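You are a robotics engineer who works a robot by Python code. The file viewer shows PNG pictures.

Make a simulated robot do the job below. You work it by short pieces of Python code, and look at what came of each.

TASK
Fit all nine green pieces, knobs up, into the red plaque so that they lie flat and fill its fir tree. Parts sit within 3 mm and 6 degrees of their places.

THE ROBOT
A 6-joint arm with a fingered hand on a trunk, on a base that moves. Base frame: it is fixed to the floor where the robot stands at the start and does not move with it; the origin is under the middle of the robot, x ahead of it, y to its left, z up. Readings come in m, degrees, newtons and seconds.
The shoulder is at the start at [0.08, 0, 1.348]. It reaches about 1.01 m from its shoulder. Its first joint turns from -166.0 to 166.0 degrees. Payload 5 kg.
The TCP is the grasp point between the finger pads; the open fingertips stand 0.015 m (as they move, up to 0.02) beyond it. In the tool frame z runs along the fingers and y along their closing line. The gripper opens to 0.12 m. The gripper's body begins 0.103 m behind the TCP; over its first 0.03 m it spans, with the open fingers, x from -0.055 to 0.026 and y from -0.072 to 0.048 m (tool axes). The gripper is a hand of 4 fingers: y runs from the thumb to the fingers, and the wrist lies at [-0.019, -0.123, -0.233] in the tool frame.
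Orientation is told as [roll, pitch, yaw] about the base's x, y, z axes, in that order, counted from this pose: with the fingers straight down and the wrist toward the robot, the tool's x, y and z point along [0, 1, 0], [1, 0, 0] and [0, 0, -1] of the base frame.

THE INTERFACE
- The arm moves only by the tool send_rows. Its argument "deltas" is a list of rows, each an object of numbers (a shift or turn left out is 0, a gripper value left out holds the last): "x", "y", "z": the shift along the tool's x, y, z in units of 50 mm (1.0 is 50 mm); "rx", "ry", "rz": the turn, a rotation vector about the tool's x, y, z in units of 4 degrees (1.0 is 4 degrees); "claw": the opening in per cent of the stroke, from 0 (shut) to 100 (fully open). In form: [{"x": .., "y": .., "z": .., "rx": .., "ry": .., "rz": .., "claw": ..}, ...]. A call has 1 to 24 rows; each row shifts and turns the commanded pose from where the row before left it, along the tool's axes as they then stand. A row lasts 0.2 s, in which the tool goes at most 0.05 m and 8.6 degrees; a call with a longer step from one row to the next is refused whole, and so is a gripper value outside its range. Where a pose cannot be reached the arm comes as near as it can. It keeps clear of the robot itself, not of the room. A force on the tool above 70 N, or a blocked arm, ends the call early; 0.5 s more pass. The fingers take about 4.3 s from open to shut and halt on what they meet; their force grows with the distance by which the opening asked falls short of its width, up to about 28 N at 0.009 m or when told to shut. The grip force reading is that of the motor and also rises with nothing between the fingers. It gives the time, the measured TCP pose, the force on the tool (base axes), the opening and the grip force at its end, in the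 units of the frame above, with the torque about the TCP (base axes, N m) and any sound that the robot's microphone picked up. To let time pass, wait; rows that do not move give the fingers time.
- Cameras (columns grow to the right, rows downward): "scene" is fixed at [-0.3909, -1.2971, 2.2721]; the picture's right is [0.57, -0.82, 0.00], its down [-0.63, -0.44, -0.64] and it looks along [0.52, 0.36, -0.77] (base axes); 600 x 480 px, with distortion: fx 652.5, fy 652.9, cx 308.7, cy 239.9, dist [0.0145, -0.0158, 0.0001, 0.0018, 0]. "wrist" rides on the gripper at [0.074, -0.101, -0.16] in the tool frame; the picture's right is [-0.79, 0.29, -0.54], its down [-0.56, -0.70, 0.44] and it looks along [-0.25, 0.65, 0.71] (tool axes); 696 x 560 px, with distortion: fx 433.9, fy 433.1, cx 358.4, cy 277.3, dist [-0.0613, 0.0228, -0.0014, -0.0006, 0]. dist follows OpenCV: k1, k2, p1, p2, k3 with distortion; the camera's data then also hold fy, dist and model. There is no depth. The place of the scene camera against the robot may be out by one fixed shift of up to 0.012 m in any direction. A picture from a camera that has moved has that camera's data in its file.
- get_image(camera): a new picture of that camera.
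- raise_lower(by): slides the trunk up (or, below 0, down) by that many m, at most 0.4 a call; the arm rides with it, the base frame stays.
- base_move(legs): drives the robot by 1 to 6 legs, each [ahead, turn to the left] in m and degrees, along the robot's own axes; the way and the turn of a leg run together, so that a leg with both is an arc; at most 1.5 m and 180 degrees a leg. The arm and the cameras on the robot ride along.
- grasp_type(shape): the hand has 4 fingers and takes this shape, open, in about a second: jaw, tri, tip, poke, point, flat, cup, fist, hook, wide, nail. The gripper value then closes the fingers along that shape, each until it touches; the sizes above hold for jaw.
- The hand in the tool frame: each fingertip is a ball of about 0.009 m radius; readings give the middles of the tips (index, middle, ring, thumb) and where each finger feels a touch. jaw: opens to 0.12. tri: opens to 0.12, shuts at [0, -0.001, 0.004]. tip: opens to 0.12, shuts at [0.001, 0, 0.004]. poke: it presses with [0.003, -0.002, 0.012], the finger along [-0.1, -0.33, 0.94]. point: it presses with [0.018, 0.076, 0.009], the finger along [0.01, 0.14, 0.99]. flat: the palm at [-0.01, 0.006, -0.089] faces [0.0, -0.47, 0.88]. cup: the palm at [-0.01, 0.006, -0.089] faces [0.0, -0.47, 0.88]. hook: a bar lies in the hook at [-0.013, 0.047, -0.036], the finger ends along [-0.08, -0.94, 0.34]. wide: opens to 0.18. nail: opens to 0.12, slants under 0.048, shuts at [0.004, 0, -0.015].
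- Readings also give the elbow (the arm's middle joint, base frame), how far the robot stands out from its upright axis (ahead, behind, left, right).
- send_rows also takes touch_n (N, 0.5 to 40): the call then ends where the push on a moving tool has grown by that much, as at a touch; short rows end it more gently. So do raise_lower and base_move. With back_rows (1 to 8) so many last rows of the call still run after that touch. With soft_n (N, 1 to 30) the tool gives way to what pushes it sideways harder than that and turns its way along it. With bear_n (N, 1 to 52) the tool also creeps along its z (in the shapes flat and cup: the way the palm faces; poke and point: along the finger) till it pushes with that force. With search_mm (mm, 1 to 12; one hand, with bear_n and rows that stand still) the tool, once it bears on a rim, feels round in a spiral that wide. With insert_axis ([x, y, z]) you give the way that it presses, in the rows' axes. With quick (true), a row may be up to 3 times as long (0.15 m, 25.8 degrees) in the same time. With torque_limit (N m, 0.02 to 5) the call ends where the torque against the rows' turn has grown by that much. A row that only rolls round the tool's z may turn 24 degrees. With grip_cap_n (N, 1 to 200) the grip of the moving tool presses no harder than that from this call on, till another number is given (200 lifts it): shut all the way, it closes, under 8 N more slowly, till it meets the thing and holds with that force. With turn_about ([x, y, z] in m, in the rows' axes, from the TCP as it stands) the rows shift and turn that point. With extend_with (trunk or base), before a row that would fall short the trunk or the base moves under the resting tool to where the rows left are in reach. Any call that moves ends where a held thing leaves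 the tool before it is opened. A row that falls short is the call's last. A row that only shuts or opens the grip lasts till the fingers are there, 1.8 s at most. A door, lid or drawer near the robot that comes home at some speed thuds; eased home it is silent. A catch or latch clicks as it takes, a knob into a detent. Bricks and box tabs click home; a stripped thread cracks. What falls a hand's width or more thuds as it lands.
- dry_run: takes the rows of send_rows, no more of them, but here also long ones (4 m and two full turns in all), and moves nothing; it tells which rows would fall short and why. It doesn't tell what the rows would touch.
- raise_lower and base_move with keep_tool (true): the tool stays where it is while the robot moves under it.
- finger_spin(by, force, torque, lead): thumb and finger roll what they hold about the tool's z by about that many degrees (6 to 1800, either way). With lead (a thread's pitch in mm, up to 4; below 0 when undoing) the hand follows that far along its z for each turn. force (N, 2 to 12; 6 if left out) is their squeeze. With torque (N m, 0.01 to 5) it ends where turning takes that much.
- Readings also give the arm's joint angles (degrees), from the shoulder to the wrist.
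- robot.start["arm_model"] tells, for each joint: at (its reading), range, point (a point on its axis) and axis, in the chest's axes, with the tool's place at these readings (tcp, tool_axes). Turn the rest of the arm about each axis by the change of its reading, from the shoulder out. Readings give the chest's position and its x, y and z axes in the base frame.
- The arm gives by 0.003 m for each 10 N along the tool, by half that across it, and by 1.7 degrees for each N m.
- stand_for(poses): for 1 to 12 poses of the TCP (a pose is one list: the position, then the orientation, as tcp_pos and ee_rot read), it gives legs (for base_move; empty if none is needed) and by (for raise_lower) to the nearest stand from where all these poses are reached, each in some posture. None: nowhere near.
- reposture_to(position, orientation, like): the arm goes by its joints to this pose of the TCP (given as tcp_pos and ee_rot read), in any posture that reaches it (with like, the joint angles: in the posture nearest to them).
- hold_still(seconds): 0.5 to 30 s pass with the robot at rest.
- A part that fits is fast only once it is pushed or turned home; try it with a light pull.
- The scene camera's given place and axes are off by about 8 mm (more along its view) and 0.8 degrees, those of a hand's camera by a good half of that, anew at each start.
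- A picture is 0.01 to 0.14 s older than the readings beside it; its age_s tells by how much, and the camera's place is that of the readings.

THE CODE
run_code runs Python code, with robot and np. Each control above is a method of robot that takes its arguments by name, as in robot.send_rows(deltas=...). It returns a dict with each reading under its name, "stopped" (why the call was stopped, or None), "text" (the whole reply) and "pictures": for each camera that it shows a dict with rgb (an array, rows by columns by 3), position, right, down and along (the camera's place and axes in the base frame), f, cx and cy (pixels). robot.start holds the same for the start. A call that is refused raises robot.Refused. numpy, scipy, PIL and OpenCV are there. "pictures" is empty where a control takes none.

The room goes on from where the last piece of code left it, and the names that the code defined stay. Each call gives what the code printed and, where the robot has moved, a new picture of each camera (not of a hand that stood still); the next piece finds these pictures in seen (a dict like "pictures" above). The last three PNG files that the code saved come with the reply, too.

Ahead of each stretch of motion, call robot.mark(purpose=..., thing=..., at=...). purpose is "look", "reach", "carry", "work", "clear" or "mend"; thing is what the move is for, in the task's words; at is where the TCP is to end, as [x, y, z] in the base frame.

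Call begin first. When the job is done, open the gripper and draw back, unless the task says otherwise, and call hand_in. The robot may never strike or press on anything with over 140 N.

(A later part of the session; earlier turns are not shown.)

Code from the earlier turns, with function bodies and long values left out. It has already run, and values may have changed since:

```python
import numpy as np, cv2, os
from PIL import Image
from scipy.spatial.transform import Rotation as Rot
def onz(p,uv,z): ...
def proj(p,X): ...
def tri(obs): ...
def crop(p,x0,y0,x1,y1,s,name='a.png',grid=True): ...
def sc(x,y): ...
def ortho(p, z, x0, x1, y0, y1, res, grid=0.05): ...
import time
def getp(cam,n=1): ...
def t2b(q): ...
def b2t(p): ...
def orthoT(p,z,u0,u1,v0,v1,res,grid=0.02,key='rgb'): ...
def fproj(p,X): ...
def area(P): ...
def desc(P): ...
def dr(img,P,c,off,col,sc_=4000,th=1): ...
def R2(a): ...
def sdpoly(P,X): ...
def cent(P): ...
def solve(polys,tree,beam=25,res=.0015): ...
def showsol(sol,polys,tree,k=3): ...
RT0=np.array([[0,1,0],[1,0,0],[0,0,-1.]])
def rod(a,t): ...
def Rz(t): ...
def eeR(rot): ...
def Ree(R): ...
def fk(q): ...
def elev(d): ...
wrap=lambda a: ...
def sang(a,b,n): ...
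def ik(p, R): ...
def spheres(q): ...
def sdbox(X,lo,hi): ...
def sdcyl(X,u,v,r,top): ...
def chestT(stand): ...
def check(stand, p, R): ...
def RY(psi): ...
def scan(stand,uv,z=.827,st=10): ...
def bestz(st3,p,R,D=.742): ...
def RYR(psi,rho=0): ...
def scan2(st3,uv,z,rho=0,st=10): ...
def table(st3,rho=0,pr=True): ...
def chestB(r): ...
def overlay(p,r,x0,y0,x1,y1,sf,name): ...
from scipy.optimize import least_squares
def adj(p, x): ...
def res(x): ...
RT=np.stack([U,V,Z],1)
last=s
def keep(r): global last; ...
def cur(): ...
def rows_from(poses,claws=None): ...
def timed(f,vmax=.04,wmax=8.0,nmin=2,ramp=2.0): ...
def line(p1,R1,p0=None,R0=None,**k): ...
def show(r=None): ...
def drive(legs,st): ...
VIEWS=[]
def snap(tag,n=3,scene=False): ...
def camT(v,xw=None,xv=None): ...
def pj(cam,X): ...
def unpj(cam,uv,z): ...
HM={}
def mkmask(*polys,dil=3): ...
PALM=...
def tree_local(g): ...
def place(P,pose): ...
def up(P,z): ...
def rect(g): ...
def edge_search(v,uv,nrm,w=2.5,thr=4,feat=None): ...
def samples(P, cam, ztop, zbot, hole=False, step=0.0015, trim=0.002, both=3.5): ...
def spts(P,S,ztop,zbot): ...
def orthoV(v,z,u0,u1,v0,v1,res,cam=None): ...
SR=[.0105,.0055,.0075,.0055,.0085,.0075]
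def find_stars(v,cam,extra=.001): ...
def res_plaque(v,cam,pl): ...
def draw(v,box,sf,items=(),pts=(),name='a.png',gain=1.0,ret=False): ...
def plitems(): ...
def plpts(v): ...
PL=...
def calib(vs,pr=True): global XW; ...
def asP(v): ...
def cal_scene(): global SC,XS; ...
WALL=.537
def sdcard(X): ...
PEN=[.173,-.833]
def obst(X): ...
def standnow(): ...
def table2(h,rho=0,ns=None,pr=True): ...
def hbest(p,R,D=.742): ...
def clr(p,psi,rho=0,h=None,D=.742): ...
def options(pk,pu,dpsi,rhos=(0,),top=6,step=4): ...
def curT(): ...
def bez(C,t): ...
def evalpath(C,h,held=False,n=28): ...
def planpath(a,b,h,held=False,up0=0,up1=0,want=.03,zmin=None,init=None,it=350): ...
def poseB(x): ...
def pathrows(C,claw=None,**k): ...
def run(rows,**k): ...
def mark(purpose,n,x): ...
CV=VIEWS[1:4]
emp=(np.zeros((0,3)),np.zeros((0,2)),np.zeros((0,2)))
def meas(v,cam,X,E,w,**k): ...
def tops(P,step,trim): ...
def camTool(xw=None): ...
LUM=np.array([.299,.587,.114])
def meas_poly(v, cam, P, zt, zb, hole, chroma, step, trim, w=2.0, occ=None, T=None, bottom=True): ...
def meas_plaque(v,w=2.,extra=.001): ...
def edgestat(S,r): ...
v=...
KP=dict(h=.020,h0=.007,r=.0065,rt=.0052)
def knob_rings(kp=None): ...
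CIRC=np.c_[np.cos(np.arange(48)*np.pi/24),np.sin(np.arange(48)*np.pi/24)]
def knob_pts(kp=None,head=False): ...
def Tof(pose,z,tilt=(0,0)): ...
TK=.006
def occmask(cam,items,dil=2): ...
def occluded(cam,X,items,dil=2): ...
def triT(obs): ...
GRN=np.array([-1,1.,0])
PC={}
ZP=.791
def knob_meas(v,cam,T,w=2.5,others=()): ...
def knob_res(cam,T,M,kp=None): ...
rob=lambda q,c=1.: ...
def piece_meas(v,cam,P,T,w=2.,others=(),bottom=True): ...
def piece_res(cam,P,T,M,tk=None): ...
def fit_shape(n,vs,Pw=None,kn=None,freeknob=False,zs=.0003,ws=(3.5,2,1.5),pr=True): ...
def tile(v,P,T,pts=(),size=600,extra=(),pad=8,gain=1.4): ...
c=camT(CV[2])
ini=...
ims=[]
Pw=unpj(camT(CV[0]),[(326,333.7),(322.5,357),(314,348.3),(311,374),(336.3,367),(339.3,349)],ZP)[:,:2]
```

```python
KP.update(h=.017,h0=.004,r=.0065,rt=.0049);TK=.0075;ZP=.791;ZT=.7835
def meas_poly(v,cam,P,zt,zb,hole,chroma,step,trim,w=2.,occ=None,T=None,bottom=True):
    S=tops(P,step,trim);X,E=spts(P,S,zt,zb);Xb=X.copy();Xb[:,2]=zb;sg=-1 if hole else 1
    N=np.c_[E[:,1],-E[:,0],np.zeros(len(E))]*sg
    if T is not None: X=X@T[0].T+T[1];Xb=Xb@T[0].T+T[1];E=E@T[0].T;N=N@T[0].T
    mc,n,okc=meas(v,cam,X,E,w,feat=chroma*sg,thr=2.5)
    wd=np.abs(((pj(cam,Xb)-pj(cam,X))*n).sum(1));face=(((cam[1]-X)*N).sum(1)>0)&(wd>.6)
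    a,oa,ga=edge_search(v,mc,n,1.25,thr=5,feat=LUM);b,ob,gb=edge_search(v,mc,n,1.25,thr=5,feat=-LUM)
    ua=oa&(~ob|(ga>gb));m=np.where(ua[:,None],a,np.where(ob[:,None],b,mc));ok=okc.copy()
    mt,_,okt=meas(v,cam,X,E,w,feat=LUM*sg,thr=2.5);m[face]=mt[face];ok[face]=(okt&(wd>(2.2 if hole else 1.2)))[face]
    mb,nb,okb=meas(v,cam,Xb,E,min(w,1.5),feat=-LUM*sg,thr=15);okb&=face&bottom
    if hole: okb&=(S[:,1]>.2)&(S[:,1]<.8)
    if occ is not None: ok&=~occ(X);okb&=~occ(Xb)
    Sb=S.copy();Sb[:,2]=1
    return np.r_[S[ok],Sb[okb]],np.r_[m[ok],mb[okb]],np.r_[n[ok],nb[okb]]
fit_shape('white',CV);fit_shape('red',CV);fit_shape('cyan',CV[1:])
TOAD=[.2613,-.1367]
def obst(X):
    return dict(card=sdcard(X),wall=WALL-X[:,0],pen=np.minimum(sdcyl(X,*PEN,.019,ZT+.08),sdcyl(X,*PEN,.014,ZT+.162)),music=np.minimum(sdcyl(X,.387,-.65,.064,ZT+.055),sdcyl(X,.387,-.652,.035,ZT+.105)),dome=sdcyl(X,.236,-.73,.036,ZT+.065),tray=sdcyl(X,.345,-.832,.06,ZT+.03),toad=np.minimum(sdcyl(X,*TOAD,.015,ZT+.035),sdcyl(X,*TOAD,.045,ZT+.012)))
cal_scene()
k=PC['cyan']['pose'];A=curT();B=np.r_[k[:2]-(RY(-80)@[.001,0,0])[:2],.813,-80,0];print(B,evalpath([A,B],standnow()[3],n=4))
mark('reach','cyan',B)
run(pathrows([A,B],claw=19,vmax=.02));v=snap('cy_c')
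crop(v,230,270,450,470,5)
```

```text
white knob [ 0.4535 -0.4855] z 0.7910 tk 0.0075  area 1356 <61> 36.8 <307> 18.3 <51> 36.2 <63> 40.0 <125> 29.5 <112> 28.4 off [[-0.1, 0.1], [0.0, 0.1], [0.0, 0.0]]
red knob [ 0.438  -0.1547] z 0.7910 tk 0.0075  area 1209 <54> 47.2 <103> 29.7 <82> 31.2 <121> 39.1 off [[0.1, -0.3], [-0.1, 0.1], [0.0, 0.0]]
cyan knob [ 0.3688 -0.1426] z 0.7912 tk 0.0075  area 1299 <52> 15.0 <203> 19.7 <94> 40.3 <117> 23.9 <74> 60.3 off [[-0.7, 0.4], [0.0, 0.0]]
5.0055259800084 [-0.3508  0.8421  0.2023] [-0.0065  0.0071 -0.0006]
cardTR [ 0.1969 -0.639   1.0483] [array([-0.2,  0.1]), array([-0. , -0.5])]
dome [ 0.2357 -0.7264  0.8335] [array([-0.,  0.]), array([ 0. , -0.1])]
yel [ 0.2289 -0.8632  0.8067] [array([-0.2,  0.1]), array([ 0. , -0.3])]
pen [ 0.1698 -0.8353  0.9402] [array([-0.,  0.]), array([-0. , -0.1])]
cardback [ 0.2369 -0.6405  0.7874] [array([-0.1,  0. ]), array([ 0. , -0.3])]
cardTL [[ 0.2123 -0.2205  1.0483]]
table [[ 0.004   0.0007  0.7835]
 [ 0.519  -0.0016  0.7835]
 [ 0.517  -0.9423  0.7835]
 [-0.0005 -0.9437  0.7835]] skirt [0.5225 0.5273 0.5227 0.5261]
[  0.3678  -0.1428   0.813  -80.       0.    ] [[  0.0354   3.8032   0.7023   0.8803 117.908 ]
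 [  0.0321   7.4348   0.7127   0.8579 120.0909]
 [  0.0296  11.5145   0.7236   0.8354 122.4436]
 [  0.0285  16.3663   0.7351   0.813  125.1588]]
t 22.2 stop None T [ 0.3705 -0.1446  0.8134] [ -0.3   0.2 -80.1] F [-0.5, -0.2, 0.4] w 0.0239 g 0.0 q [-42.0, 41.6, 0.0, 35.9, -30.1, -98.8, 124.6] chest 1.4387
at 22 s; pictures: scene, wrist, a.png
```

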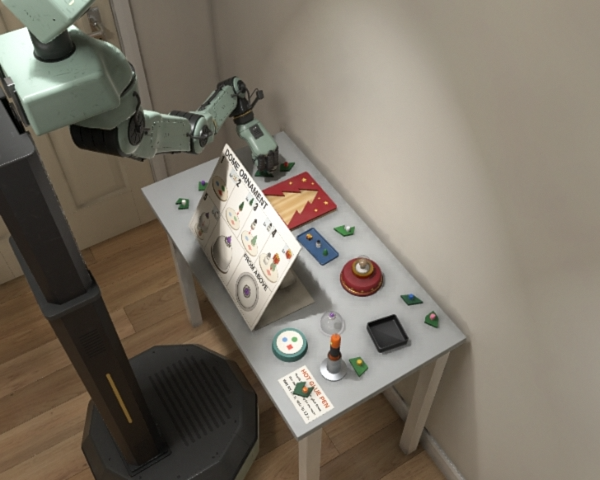

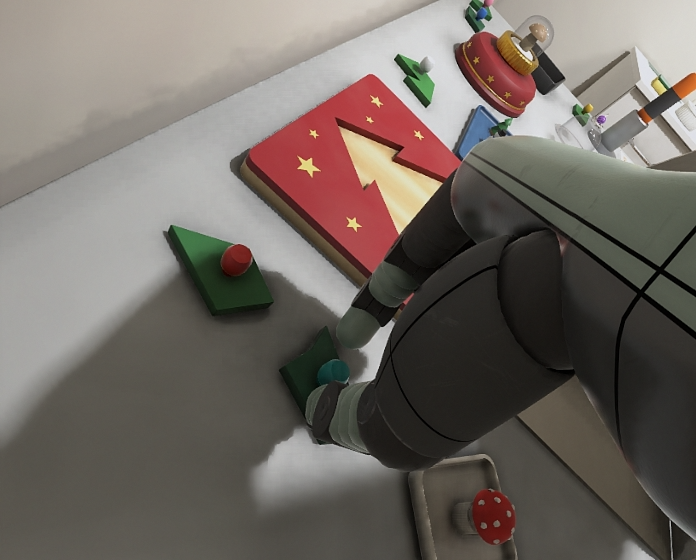

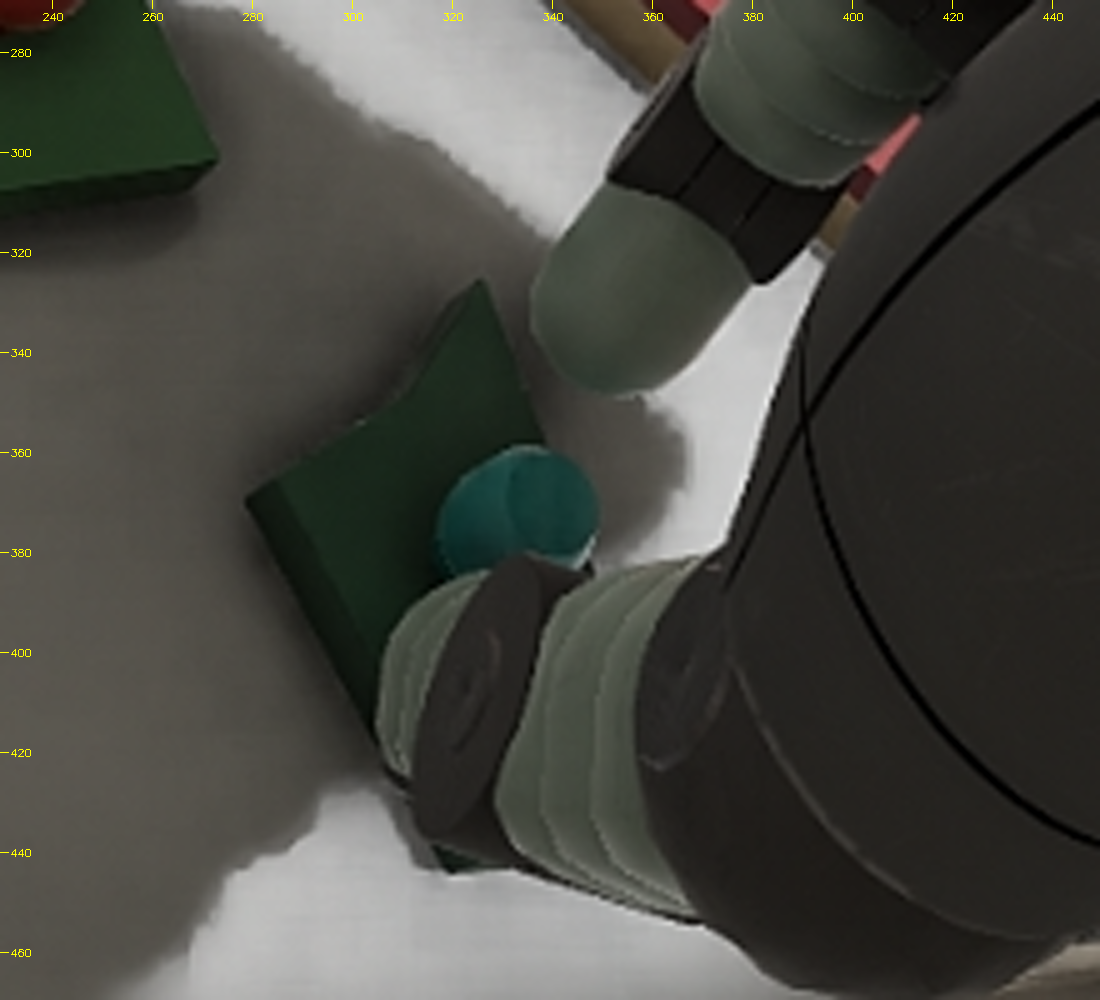

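```python
HM['19']=mkmask(PALM,[(455,165),(385,250),(350,305),(337,323),(335,337),(343,348),(356,350),(375,335),(400,310),(470,250)],[(380,378),(335,379),(316,386),(305,398),(304,420),(313,436),(368,456)],dil=2)
v=VIEWS[-1];v['mask']=HM['19'];CV.append(v)
v['M']=dict(stars=find_stars(v,camT(v),.004),tree=emp,rect=emp);calib(CV,False);meas_plaque(v);calib(CV)
def toolT(v):  # tool pose implied by the (refined) camera pose
    Rc,tc=camT(v);Rt,tt=camTool();R=Rc@Rt.T;return R,tc-R@tt
def fit_pose(n,v,pose,z,zs=.0002,tilt=(0,0),ts=1e-4,ws=(5,3,2,1.5),others=(),knobw=1.,pr=True,bottom=True):
    cam=camT(v);P=PC[n]['P'];x=np.r_[pose,z,tilt].astype(float);xi=x.copy()
    for w in ws:
        T=Tof(x[:3],x[3],x[4:]);M=piece_meas(v,cam,P,T,w,others,bottom);K=knob_meas(v,cam,T,w)
        def f(x):
            T=Tof(x[:3],x[3],x[4:]);return np.r_[(x-xi)/[.01,.01,.2,zs,ts,ts],rob(piece_res(cam,P,T,M)/.5,max(1,w-1)),rob(knob_res(cam,T,K)/1.)*knobw]
        o=least_squares(f,x,x_scale=[1e-3,1e-3,.03,1e-3,.03,.03]);x=o.x
    sd=np.sqrt(np.diag(np.linalg.inv(o.jac.T@o.jac)));T=Tof(x[:3],x[3],x[4:])
    if pr: print(n,'uv',x[:2],'yaw %.2f z %.4f'%(np.degrees(x[2]),x[3]),'tilt',np.degrees(x[4:]).round(1),'sd',(sd*[1e3,1e3,57.3,1e3,57.3,57.3]).round(2),edgestat(M[0],piece_res(cam,P,T,M)))
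    return x,T,tile(v,P,T,[M[1],K[0]],size=800,pad=14,gain=1.7)
fit_shape('red',CV);fit_shape('white',CV);im=fit_shape('cyan',CV[1:]);Image.fromarray(im).save('a.png')
R,t=toolT(v);print('tcp visual',t,Ree(R),'knob mid in tool',R.T@(np.r_[PC['cyan']['pose'][:2],ZP+.0105]-t))
for v in CV: print(toolT(v)[1]-b2t(v['r']['tcp_pos']))
def tipfit(v,c,a0=60,a1=215):
    an=np.radians(np.arange(a0,a1,6));nn=np.c_[np.cos(an),np.sin(an)];c=np.array(c,float);rr=17.5
    for it in range(3):
        m,ok,g=edge_search(dict(rgb=v['rgb'],mask=np.zeros((560,696))),c+nn*rr,nn,3,thr=3);o=least_squares(lambda x:rob((np.linalg.norm(m[ok]-x[:2],axis=1)-rr)/.4),c);c=o.x
    return c,unpj(camTool(),c,.004)[0]
print(tipfit(VIEWS[-1],(353,331)),tipfit(CV[0],(355,326)),last['fingertips'])
```

```text
cost 42.872094926879804 893 XW [0.3665 0.262  0.3628] [ 5.3166  3.7704 -0.0681] sd [0.1796 0.147  0.2294] [1.0822 1.1453 1.863 ]
pose [ 0.3783 -0.3028 -0.0071] z 0.798412853072127 sd [0.0009 0.001  0.0055 0.0018] dp 0.005841539001318675 g [ 0.0873  0.0365 -0.0133 -0.0686  0.0387  0.0206  0.0564  0.0343  0.0746  0.1     0.0903]
   stand [-0.04 -0.04 -0.09] [ 0.02 -0.17  0.11] med 0.16 6
   cy_a [ 0.05 -0.02 -0.01] [ 0.18  0.21 -0.28] med 0.1 6
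   cy_b [-0.02 -0.02 -0.01] [-0.21  0.77 -0.18] med 0.11 6
   cy_c [-0.01  0.02  0.1 ] [ 0.01 -0.81  0.34] med 0.14 6
red knob [ 0.4381 -0.1535] z 0.7908 tk 0.0075  area 1215 <54> 47.4 <103> 29.8 <82> 31.3 <121> 39.2 off [[-0.0, -1.0], [-0.1, -0.4], [-0.0, -0.3], [0.0, 0.0]]
white knob [ 0.4534 -0.4854] z 0.7903 tk 0.0075  area 1361 <61> 37.0 <308> 18.7 <50> 36.5 <63> 40.0 <124> 29.6 <113> 28.4 off [[-0.3, -0.4], [0.0, -0.2], [-0.0, -0.1], [0.0, 0.0]]
cyan knob [ 0.3685 -0.1411] z 0.7911 tk 0.0075  area 1306 <53> 15.4 <201> 19.1 <94> 40.4 <116> 23.9 <75> 60.2 off [[-0.6, -0.2], [0.1, -0.5], [0.0, 0.0]]
tcp visual [ 0.3689 -0.1434  0.8126] [ -0.273    0.2269 -80.0848] knob mid in tool [ 0.0001 -0.0023  0.0111]
[-0.0008  0.0004 -0.0004]
[-0.0002 -0.0001  0.0004]
[ 0.001  -0.0007 -0.0004]
[-0.0016  0.0011 -0.0008]
(array([352.8888, 330.7381]), array([0.0009, 0.0201, 0.004 ])) (array([355.4502, 325.8184]), array([0.0006, 0.0235, 0.004 ])) [[0.001, 0.0204, 0.0051], [-0.0114, -0.0046, -0.055], [-0.0328, -0.0079, -0.0661], [0.0005, -0.0213, 0.0034]]
at 22 s; pictures: a.png
```

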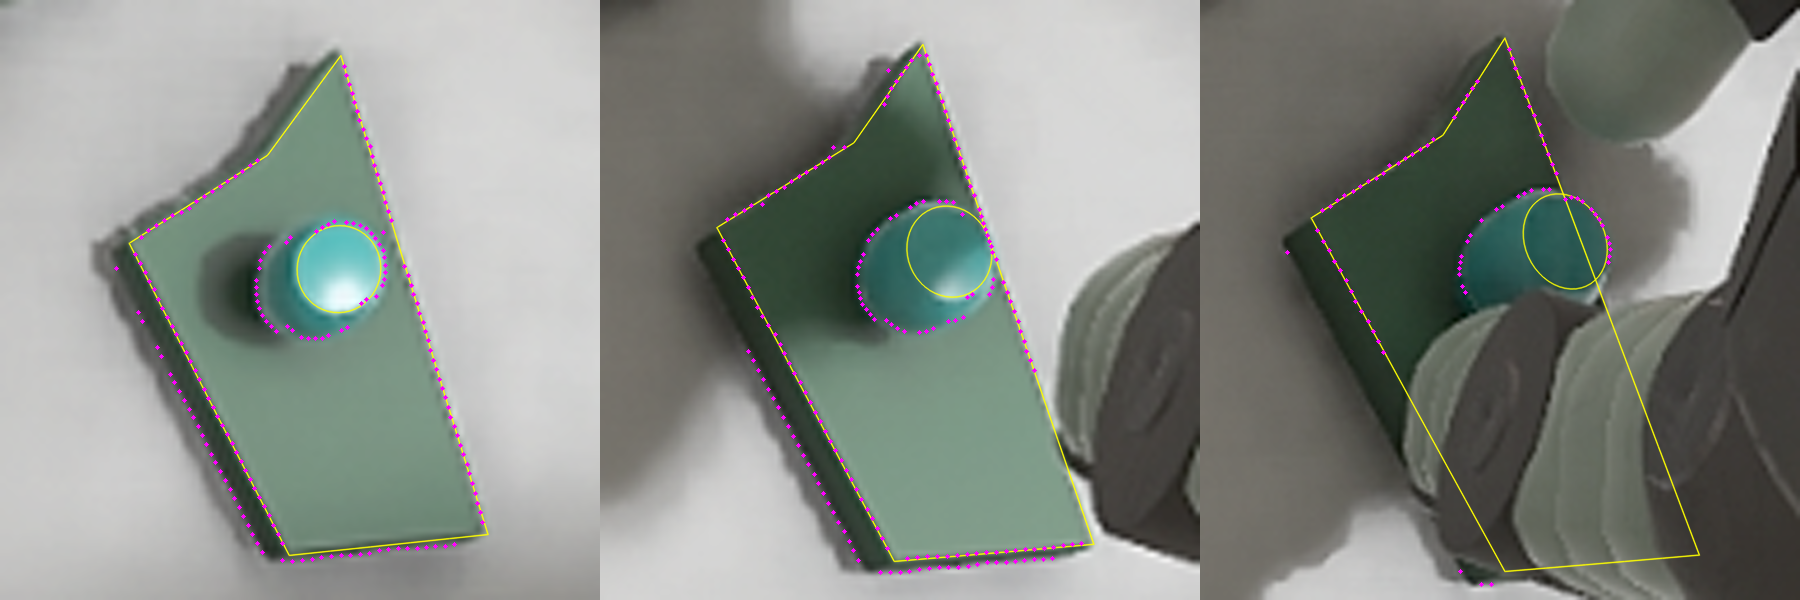

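```python
SV=np.r_[[np.radians(.1)]*3,[.0006]*3]
CMD=[t2b([.3693,-.1437,.8127]),RT@Rot.from_euler('xyz',[-.25,.15,-80.05],degrees=True).as_matrix()@RT0]
def cur(): return CMD[0].copy(),CMD[1].copy()
def curT():
    R=RT.T@CMD[1];psi=np.degrees(np.arctan2(R[1,1],R[0,1]));M=RY(psi).T@R;return np.r_[b2t(CMD[0]),psi,np.degrees(np.arctan2(M[0,2],M[0,0]))]
def run(rows,dry=True,**k):
    for i in range(0,len(rows),24):
        ch=rows[i:i+24]
        if dry:
            t=robot.dry_run(deltas=ch)['text']
            if 'would fall short' in t: print(t);raise RuntimeError('short')
        r=keep(robot.send_rows(deltas=ch,**k))
        for w in ch:
            CMD[0]=CMD[0]+CMD[1]@np.array([w.get(a,0) for a in 'xyz'])*.05;CMD[1]=CMD[1]@Rot.from_rotvec([w.get(a,0)*4 for a in('rx','ry','rz')],degrees=True).as_matrix()
        show();print('   meas-cmd mm',((b2t(r['tcp_pos'])-b2t(CMD[0]))*1000).round(1))
        if r['stopped']: print(r['text']);CMD[0]=np.array(r['tcp_pos']);return r
    return r
def trunk(by,keep_tool=False,**k):
    r=keep(robot.raise_lower(by=float(by),keep_tool=keep_tool,**k))
    if not keep_tool: CMD[0]=CMD[0]+[0,0,by]
    show();print('   meas-cmd mm',((b2t(r['tcp_pos'])-b2t(CMD[0]))*1000).round(1));return r
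def shiftrows(dT,n=2,**k):
    d=CMD[1].T@RT@np.array(dT,float)/.05/n;return [dict(x=float(d[0]),y=float(d[1]),z=float(d[2]),**k) for i in range(n)]
d=RY(-80)@[-.0006,-.002,.0066]
run(shiftrows(d,2)+[dict(),dict(claw=0),dict()],grip_cap_n=8);print(last['text'])
v=snap('cy_d');draw(v,(240,280,440,470),5,gain=1.6)
```

```text
t 24.6 stop None T [ 0.3675 -0.1417  0.807 ] [ -0.3   0.2 -80.1] F [-0.7, -0.5, 0.3] w 0.0109 g 8.0 q [-42.2, 42.6, 0.0, 32.8, -29.9, -97.1, 125.8] chest 1.4387
   meas-cmd mm [-0.9  0.1  0.9]
t: 24.6
tcp_pos: [0.7612, -0.3568, 0.807]
ee_rot: [-0.3, 0.2, -103.9]
contact_force: [-0.7, -0.5, 0.3]
mean force: [-0.06, 0.09, 0.11]
torque: [-0.01, -0.06, 0.01]
width: 0.0109
gripper_force: 8.0
shape: tip
fingertips: [[0.0026, 0.0131, 0.0049], [-0.011, -0.0041, -0.0638], [-0.0323, -0.0082, -0.0733], [0.0007, -0.0138, 0.003]]
touch: [[0.0019, 0.0069, 0.0042], -, -, [0.0008, -0.0068, 0.0029]]
joint angles: [-42.2, 42.6, 0.0, 32.8, -29.9, -97.1, 125.8]
elbow: [0.4733, -0.3452, 1.1618]
joints allow a turn about the tool's z of: [0.0, -210.0]
trunk travel left (down, up): [-0.716, 0.124]
robot x, y, heading: [0.1146, -0.4185, -22.1]
stands out: [0.651, 0.296, 0.486, 0.338]
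chest position: [0.1147, -0.4186, 1.4387]
chest axes: [[0.9259, -0.3778, -0.0001], [0.3778, 0.9259, -0.0002], [0.0001, 0.0001, 1.0]]
at 25 s; pictures: scene, wrist, a.png
```

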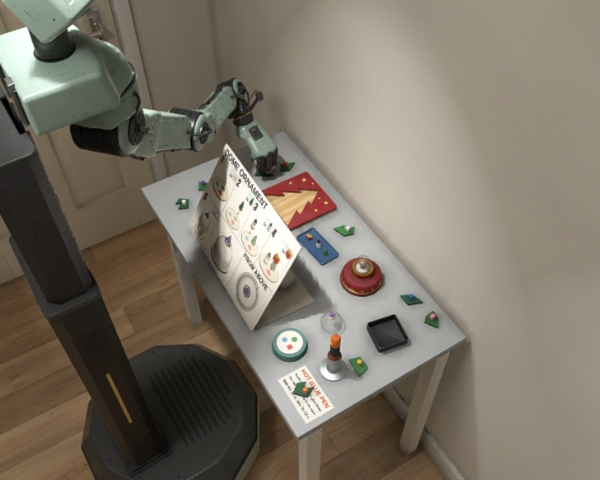

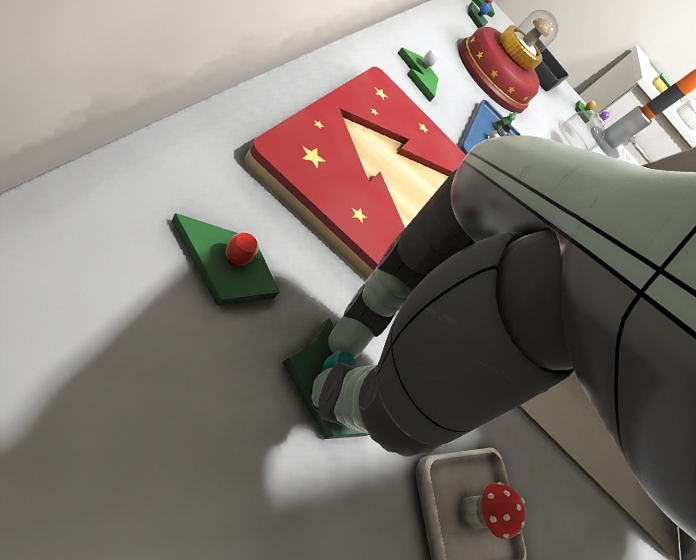

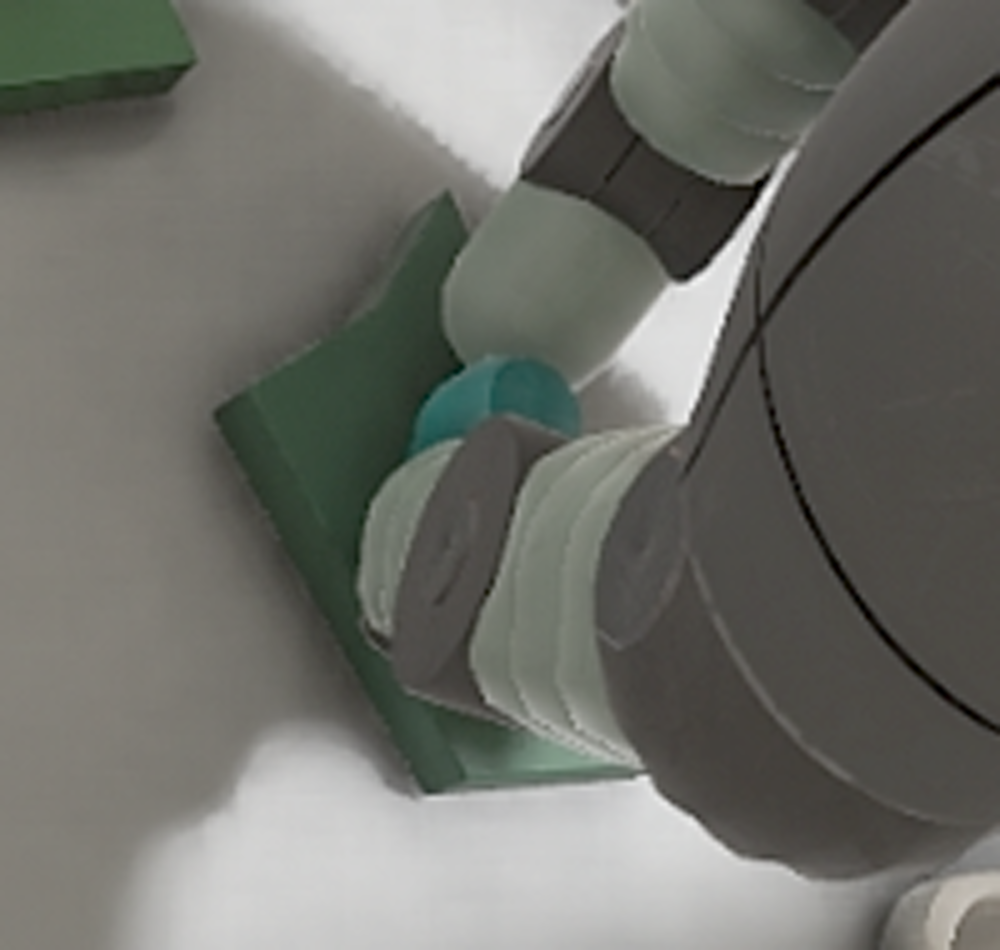

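```python
PALM0=[(696,168),(520,132),(470,142),(448,190),(470,245),(420,285),(392,330),(376,365),(358,405),(368,435),(390,452),(412,457),(440,445),(575,378),(620,460),(696,545)]
HM['0']=mkmask(PALM0,[(455,172),(400,232),(365,280),(344,314),(330,332),(328,343),(333,353),(355,358),(380,334),(400,310),(470,250)],[(378,364),(352,365),(340,362),(322,371),(312,385),(311,404),(320,418),(368,435)],dil=2)
def locate(v,sv=None,pr=True,extra=.003):
    sv=SV if sv is None else sv
    def f(x):
        q=res_plaque(v,camT(v,None,x),PL);return np.r_[x/sv,rob(q,1.2)]
    v['xv']=np.zeros(6)
    for w,ex in((4,extra),(2,.001),(1.5,.001)):
        meas_plaque(v,w,ex);o=least_squares(f,v['xv'],x_scale=1e-3);v['xv']=o.x
    if pr:
        q=res_plaque(v,camT(v),PL);print(v['tag'],'xv',np.degrees(o.x[:3]).round(2),(o.x[3:]*1000).round(2),'sd',(np.sqrt(np.diag(np.linalg.inv(o.jac.T@o.jac)))[3:]*1000).round(2),'n',len(q),len(v['M']['stars']),'med %.2f'%(np.median(np.abs(q)) if len(q) else 0),'vis-cmd',((toolT(v)[1]-b2t(CMD[0]))*1000).round(1))
v=VIEWS[-1];v['mask']=HM['0'];locate(v)
x,T,im=fit_pose('cyan',v,PC['cyan']['pose'],ZP);x2,T2,im2=fit_pose('cyan',v,x[:3],ZP,zs=.001,ts=.05)
Image.fromarray(np.hstack([im,im2])).save('a.png')
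def inhand(v,T): R,t=toolT(v);return R.T@T[0],R.T@(T[1]-t)
IH=inhand(v,T);print(IH[1])
def bpts(P,step=.002): return np.vstack([np.linspace(P[i],P[(i+1)%len(P)],max(2,int(np.linalg.norm(P[(i+1)%len(P)]-P[i])/step)),endpoint=False) for i in range(len(P))])
def layout(init,gw=None,gp=None,pr=True):
    # init: name->pose in plaque frame; match parallel neighbouring edges and equalise gaps
    ns=list(init);Tr=tree_local(PL['g']);x=np.r_[np.concatenate([init[n] for n in ns]),gw or .001,gp or .001];xi=x.copy()
    def polys(x): return [place(PC[n]['P'],x[3*i:3*i+3]) for i,n in enumerate(ns)]+[Tr[::-1]]
    for tol in(.006,.004,.0035):
        Q=polys(x);prs=[]
        for i in range(len(ns)):
            for j in range(i+1,len(Q)):
                for a in range(len(Q[i])):
                    A,B=Q[i][a],Q[i][(a+1)%len(Q[i])];L=np.linalg.norm(B-A);e=(B-A)/L
                    for b in range(len(Q[j])):
                        C_,D_=Q[j][b],Q[j][(b+1)%len(Q[j])];f=(D_-C_)/np.linalg.norm(D_-C_)
                        if e@f>-.96: continue
                        lo,hi=max(0,(D_-A)@e),min(L,(C_-A)@e)
                        if hi-lo>.006 and abs((A+e*(lo+hi)/2-C_)@[f[1],-f[0]])<tol: prs.append((i,a,j,b,(lo+.15*(hi-lo))/L,(hi-.15*(hi-lo))/L))
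        def gaps(x):
            Q=polys(x);g=[]
            for i,a,j,b,t0,t1 in prs:
                A,B=Q[i][a],Q[i][(a+1)%len(Q[i])];C_,D_=Q[j][b],Q[j][(b+1)%len(Q[j])];f=(D_-C_)/np.linalg.norm(D_-C_);g.append([(A+(B-A)*t-C_)@[f[1],-f[0]] for t in(t0,t1)])
            return np.array(g)
        wall=np.array([p[2]==len(ns) for p in prs]);sg=np.array([np.hypot(PC[ns[p[0]]].get('sd',.00015),.0001 if p[2]==len(ns) else PC[ns[p[2]]].get('sd',.00015)) for p in prs])
        x=least_squares(lambda x:np.r_[rob((gaps(x)-np.where(wall,x[-2],x[-1])[:,None])/sg[:,None],2).ravel(),(x-xi)/np.r_[[.02,.02,.5]*len(ns),1e-6 if gw else .002,1e-6 if gp else .002]],x,x_scale=np.r_[[1e-3,1e-3,.03]*len(ns),1e-3,1e-3]).x
    out={n:x[3*i:3*i+3] for i,n in enumerate(ns)}
    if pr:
        print('gap wall %.2f piece %.2f'%tuple(x[-2:]*1000));print('; '.join('%s%d-%s%d %.1f %.1f'%(ns[p[0]],p[1],(ns+['T'])[p[2]],p[3],*(g*1000)) for p,g in zip(prs,gaps(x))))
        drawlay(out)
    return out
def drawlay(out,name='b.png'):
    img=np.full((1000,1000,3),255,np.uint8);dr(img,tree_local(PL['g']),(.01,0),(500,500),(200,0,0),6000)
    for n,p in out.items():
        dr(img,place(PC[n]['P'],p),(.01,0),(500,500),(0,120,0),6000);q=dr(img,CIRC*.0065+p[:2],(.01,0),(500,500),(0,0,200),6000);cv2.putText(img,'%s %.0f'%(n,np.degrees(wrap(p[2]))),tuple((q.mean(0)-[40,0]).astype(int)),0,.5,(0,0,0))
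    Image.fromarray(img).save(name)
def cpose(n,c,a): a=np.radians(a);return np.r_[np.array(c)-R2(a)@cent(PC[n]['P']),a]
LAY=layout(dict(cyan=cpose('cyan',(.055,.007),180),white=cpose('white',(.028,-.017),-130),red=cpose('red',(-.052,.045),110)))
```

```text
cy_d xv [ 0.1  -0.03  0.05] [ 0.35  0.77 -0.63] sd [0.13 0.26 0.28] n 186 6 med 0.13 vis-cmd [-0.8  0.1 -0.4]
cyan uv [ 0.3688 -0.1401] yaw 0.61 z 0.7910 tilt [0. 0.] sd [0.08 0.12 0.31 0.19 0.01 0.01] [(0, 0, 1, -0.79), (1, 0, 14, -0.03), (2, 0, 11, 0.03), (2, 1, 1, 0.15), (3, 0, 8, -0.63), (3, 1, 16, 0.31), (4, 0, 1, -0.94)]
cyan uv [ 0.3687 -0.1401] yaw 0.15 z 0.7909 tilt [1.7 1.3] sd [0.15 0.28 0.43 0.52 0.5  0.84] [(1, 0, 14, -0.07), (2, 0, 10, 0.04), (2, 1, 1, 0.48), (3, 0, 7, -0.28), (3, 1, 17, 0.09), (4, 0, 2, 0.08)]
[ 0.0015 -0.0014  0.0147]
gap wall 1.06 piece 0.32
cyan2-white3 0.3 0.3; cyan0-T8 1.1 1.0; cyan3-T10 1.1 1.1; cyan4-T9 1.0 1.1; white0-T1 1.0 1.1; white1-T0 1.3 0.8; white2-T10 1.1 1.1; red0-T4 1.1 1.0; red3-T5 1.0 1.1
at 25 s; pictures: a.png, b.png
```

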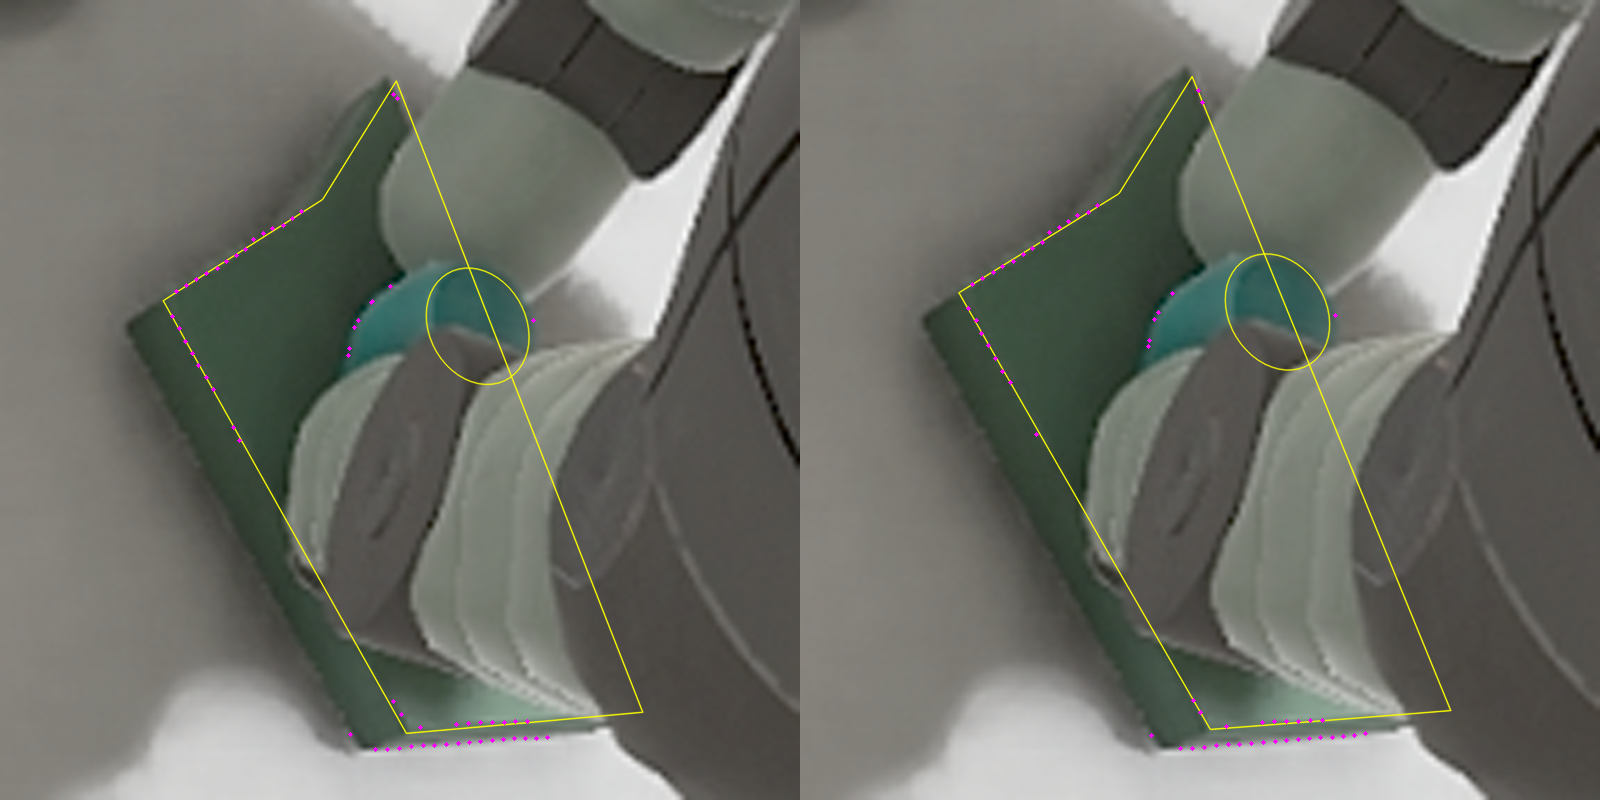

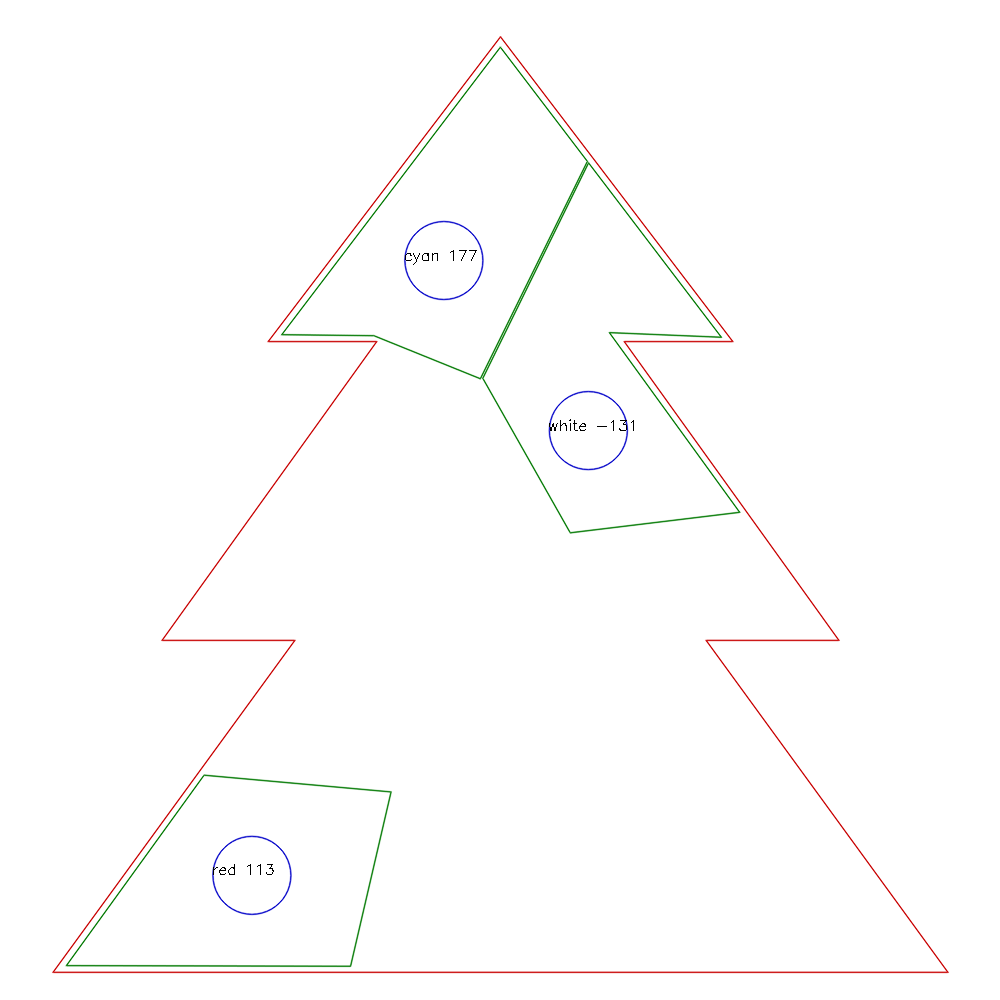

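```python
def p2t(p): return np.r_[place(p[:2],PL['pose']),p[2]+PL['pose'][2]]
def t2p(p): return np.r_[(np.array(p[:2])-PL['pose'][:2])@R2(PL['pose'][2]),p[2]-PL['pose'][2]]
def zseat(): return PL['z']-.006+TK
def tool_for(pose,z,IH,near=0,rho=0):
    T=Tof(pose,z);R=T[0]@IH[0].T;psi=np.degrees(np.arctan2(R[1,1],R[0,1]));psi=near+(psi-near+180)%360-180;return np.r_[T[1]-RYR(psi,rho)@IH[1],psi,rho]
B=tool_for(p2t(LAY['cyan']+[-.0003,-.0003,0]),zseat()+.012,IH,90);print(B,clr(B[:3]-[0,0,.012],B[3]))
h=1.505;A=curT();A[2]+=h-standnow()[3]
t0=time.time();C,E=planpath(A,B,h,True,0,.05);print(time.time()-t0);print(np.array(C));print(E[::4].T)
print(len(timed(lambda t:poseB(bez(C,t)))))
```

```text
[ 0.4295 -0.2925  0.8266 96.3668  0.    ] (np.float64(0.026234751642092366), 'wall', 1.506, 28)
path: clear 27 mm, joint margin 18, Dmax 0.7405, zmax 0.940, q7 jump 6
9.13526964187622
[[  0.3684  -0.1418   0.8724 -80.05    -0.25  ]
 [  0.3593  -0.2025   0.8538 -22.992   -0.1667]
 [  0.4687  -0.1897   1.0694  82.5688  -0.0833]
 [  0.4295  -0.2925   0.8766  96.3668   0.    ]
 [  0.4295  -0.2925   0.8266  96.3668   0.    ]]
[[  0.0639   0.0488   0.0354   0.03     0.0365   0.041    0.0398   0.0318   0.0296   0.031    0.029    0.03     0.0311   0.0313   0.0284]
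 [ 18.6196  18.9841  25.0604  33.6448  41.9117  46.7711  46.7242  43.1136  38.363   34.1707  31.3478  30.1729  30.6273  32.4934  35.373 ]
 [  0.7405   0.7033   0.662    0.6226   0.5921   0.576    0.576    0.5893   0.6106   0.6348   0.6586   0.6802   0.6989   0.7146   0.7272]
 [  0.8724   0.873    0.8822   0.8958   0.9108   0.9243   0.9343   0.9394   0.9386   0.9317   0.9191   0.9016   0.8808   0.8589   0.8387]
 [126.4665 107.118   87.1555  65.8289  42.3471  16.9612  -7.7213 -28.9256 -46.1381 -60.1519 -71.7408 -81.3441 -89.1737 -95.3511 -99.9612]]
26
at 25 s; pictures: none, as the robot has not moved
```

```python
mark('carry','cyan',B-[0,0,.012,0,0])
trunk(h-standnow()[3])
rows=pathrows(C,wmax=8.5,vmax=.03,ramp=1.8);print(len(rows))
if len(rows)>24: rows=pathrows(C,wmax=8.55,vmax=.04,ramp=1.6)
print(len(rows))
run(rows);v=snap('cy_e',scene=True);v['mask']=HM['0'];print(last['text'])
```

```text
t 26.0 stop None T [ 0.3669 -0.1411  0.8726] [ -0.3   0.2 -80.1] F [0.2, -0.1, -0.2] w 0.0109 g 8.0 q [-42.2, 42.5, 0.0, 32.7, -29.9, -97.0, 125.9] chest 1.5036
   meas-cmd mm [-1.5  0.7  0.2]
24
24
t 31.0 stop stopped in row 22: the held thing left the tool; the commanded pose is now the measured one T [ 0.4331 -0.2823  0.8686] [-0.1 -0.2 93.4] F [-0.6, -0.5, -0.6] w 0.0 g 1.4 q [-3.5, 31.8, 0.0, 51.8, 37.4, -83.8, -92.7] chest 1.5036
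   meas-cmd mm [ 3.6 10.1 42. ]
t: 31.0
tcp_pos: [0.7644, -0.5119, 0.8686]
ee_rot: [-0.1, -0.2, 69.6]
contact_force: [-0.6, -0.5, -0.6]
torque: [0.01, 0.0, 0.01]
width: 0.0
gripper_force: 1.4
shape: tip
fingertips: [[0.0019, 0.0108, 0.0041], [-0.0105, -0.0036, -0.0559], [-0.0327, -0.0091, -0.0656], [0.0, -0.0099, 0.0041]]
joint angles: [-3.5, 31.8, 0.0, 51.8, 37.4, -83.8, -92.7]
elbow: [0.4235, -0.527, 1.1768]
joints allow a turn about the tool's z of: [190.0, -20.0]
trunk travel left (down, up): [-0.783, 0.057]
robot x, y, heading: [0.1146, -0.4185, -22.1]
stands out: [0.7, 0.296, 0.338, 0.338]
chest position: [0.1132, -0.4169, 1.5036]
chest axes: [[0.9259, -0.3778, 0.0002], [0.3778, 0.9259, -0.0002], [-0.0001, 0.0002, 1.0]]
heard: thud
stopped in row 22: the held thing left the tool; the commanded pose is now the measured one
t: 31.0
tcp_pos: [0.7644, -0.5119, 0.8686]
ee_rot: [-0.1, -0.2, 69.6]
contact_force: [-0.6, -0.5, -0.6]
torque: [0.01, 0.0, 0.01]
width: 0.0
gripper_force: 1.4
shape: tip
fingertips: [[0.0019, 0.0108, 0.0041], [-0.0105, -0.0036, -0.0559], [-0.0327, -0.0091, -0.0656], [0.0, -0.0099, 0.0041]]
joint angles: [-3.5, 31.8, 0.0, 51.8, 37.4, -83.8, -92.7]
elbow: [0.4235, -0.527, 1.1768]
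joints allow a turn about the tool's z of: [190.0, -20.0]
trunk travel left (down, up): [-0.783, 0.057]
robot x, y, heading: [0.1146, -0.4185, -22.1]
stands out: [0.7, 0.296, 0.338, 0.338]
chest position: [0.1132, -0.4169, 1.5036]
chest axes: [[0.9259, -0.3778, 0.0002], [0.3778, 0.9259, -0.0002], [-0.0001, 0.0002, 1.0]]
heard: thud
stopped in row 22: the held thing left the tool; the commanded pose is now the measured one
at 31 s; pictures: scene, wrist
```

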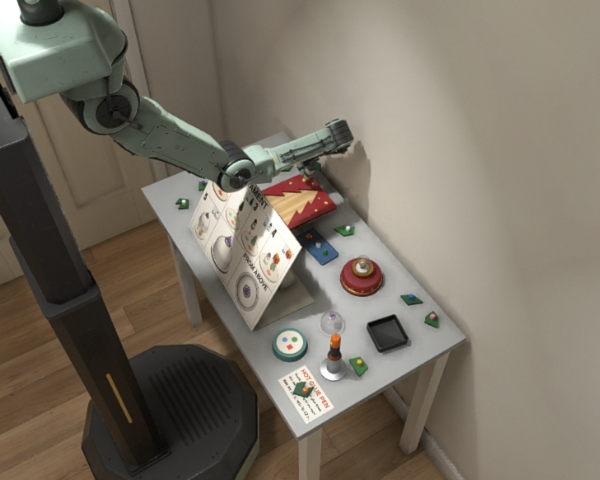

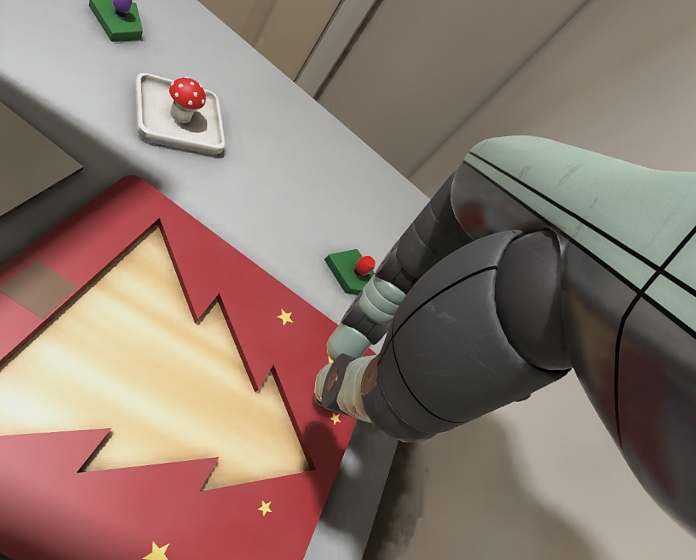

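```python
S1,_=getp('scene',4)
crop(S1,220,100,380,250,7,'a.png')
d=np.abs(S1['f32']-VIEWS[1]['scene']).max(2);Image.fromarray(np.clip(d*6,0,255).astype(np.uint8)).resize((1200,960)).save('b.png')
draw(VIEWS[-1],(280,200,600,560),4,name='c.png',gain=1.4)
```

```text
at 31 s; pictures: a.png, b.png, c.png
```

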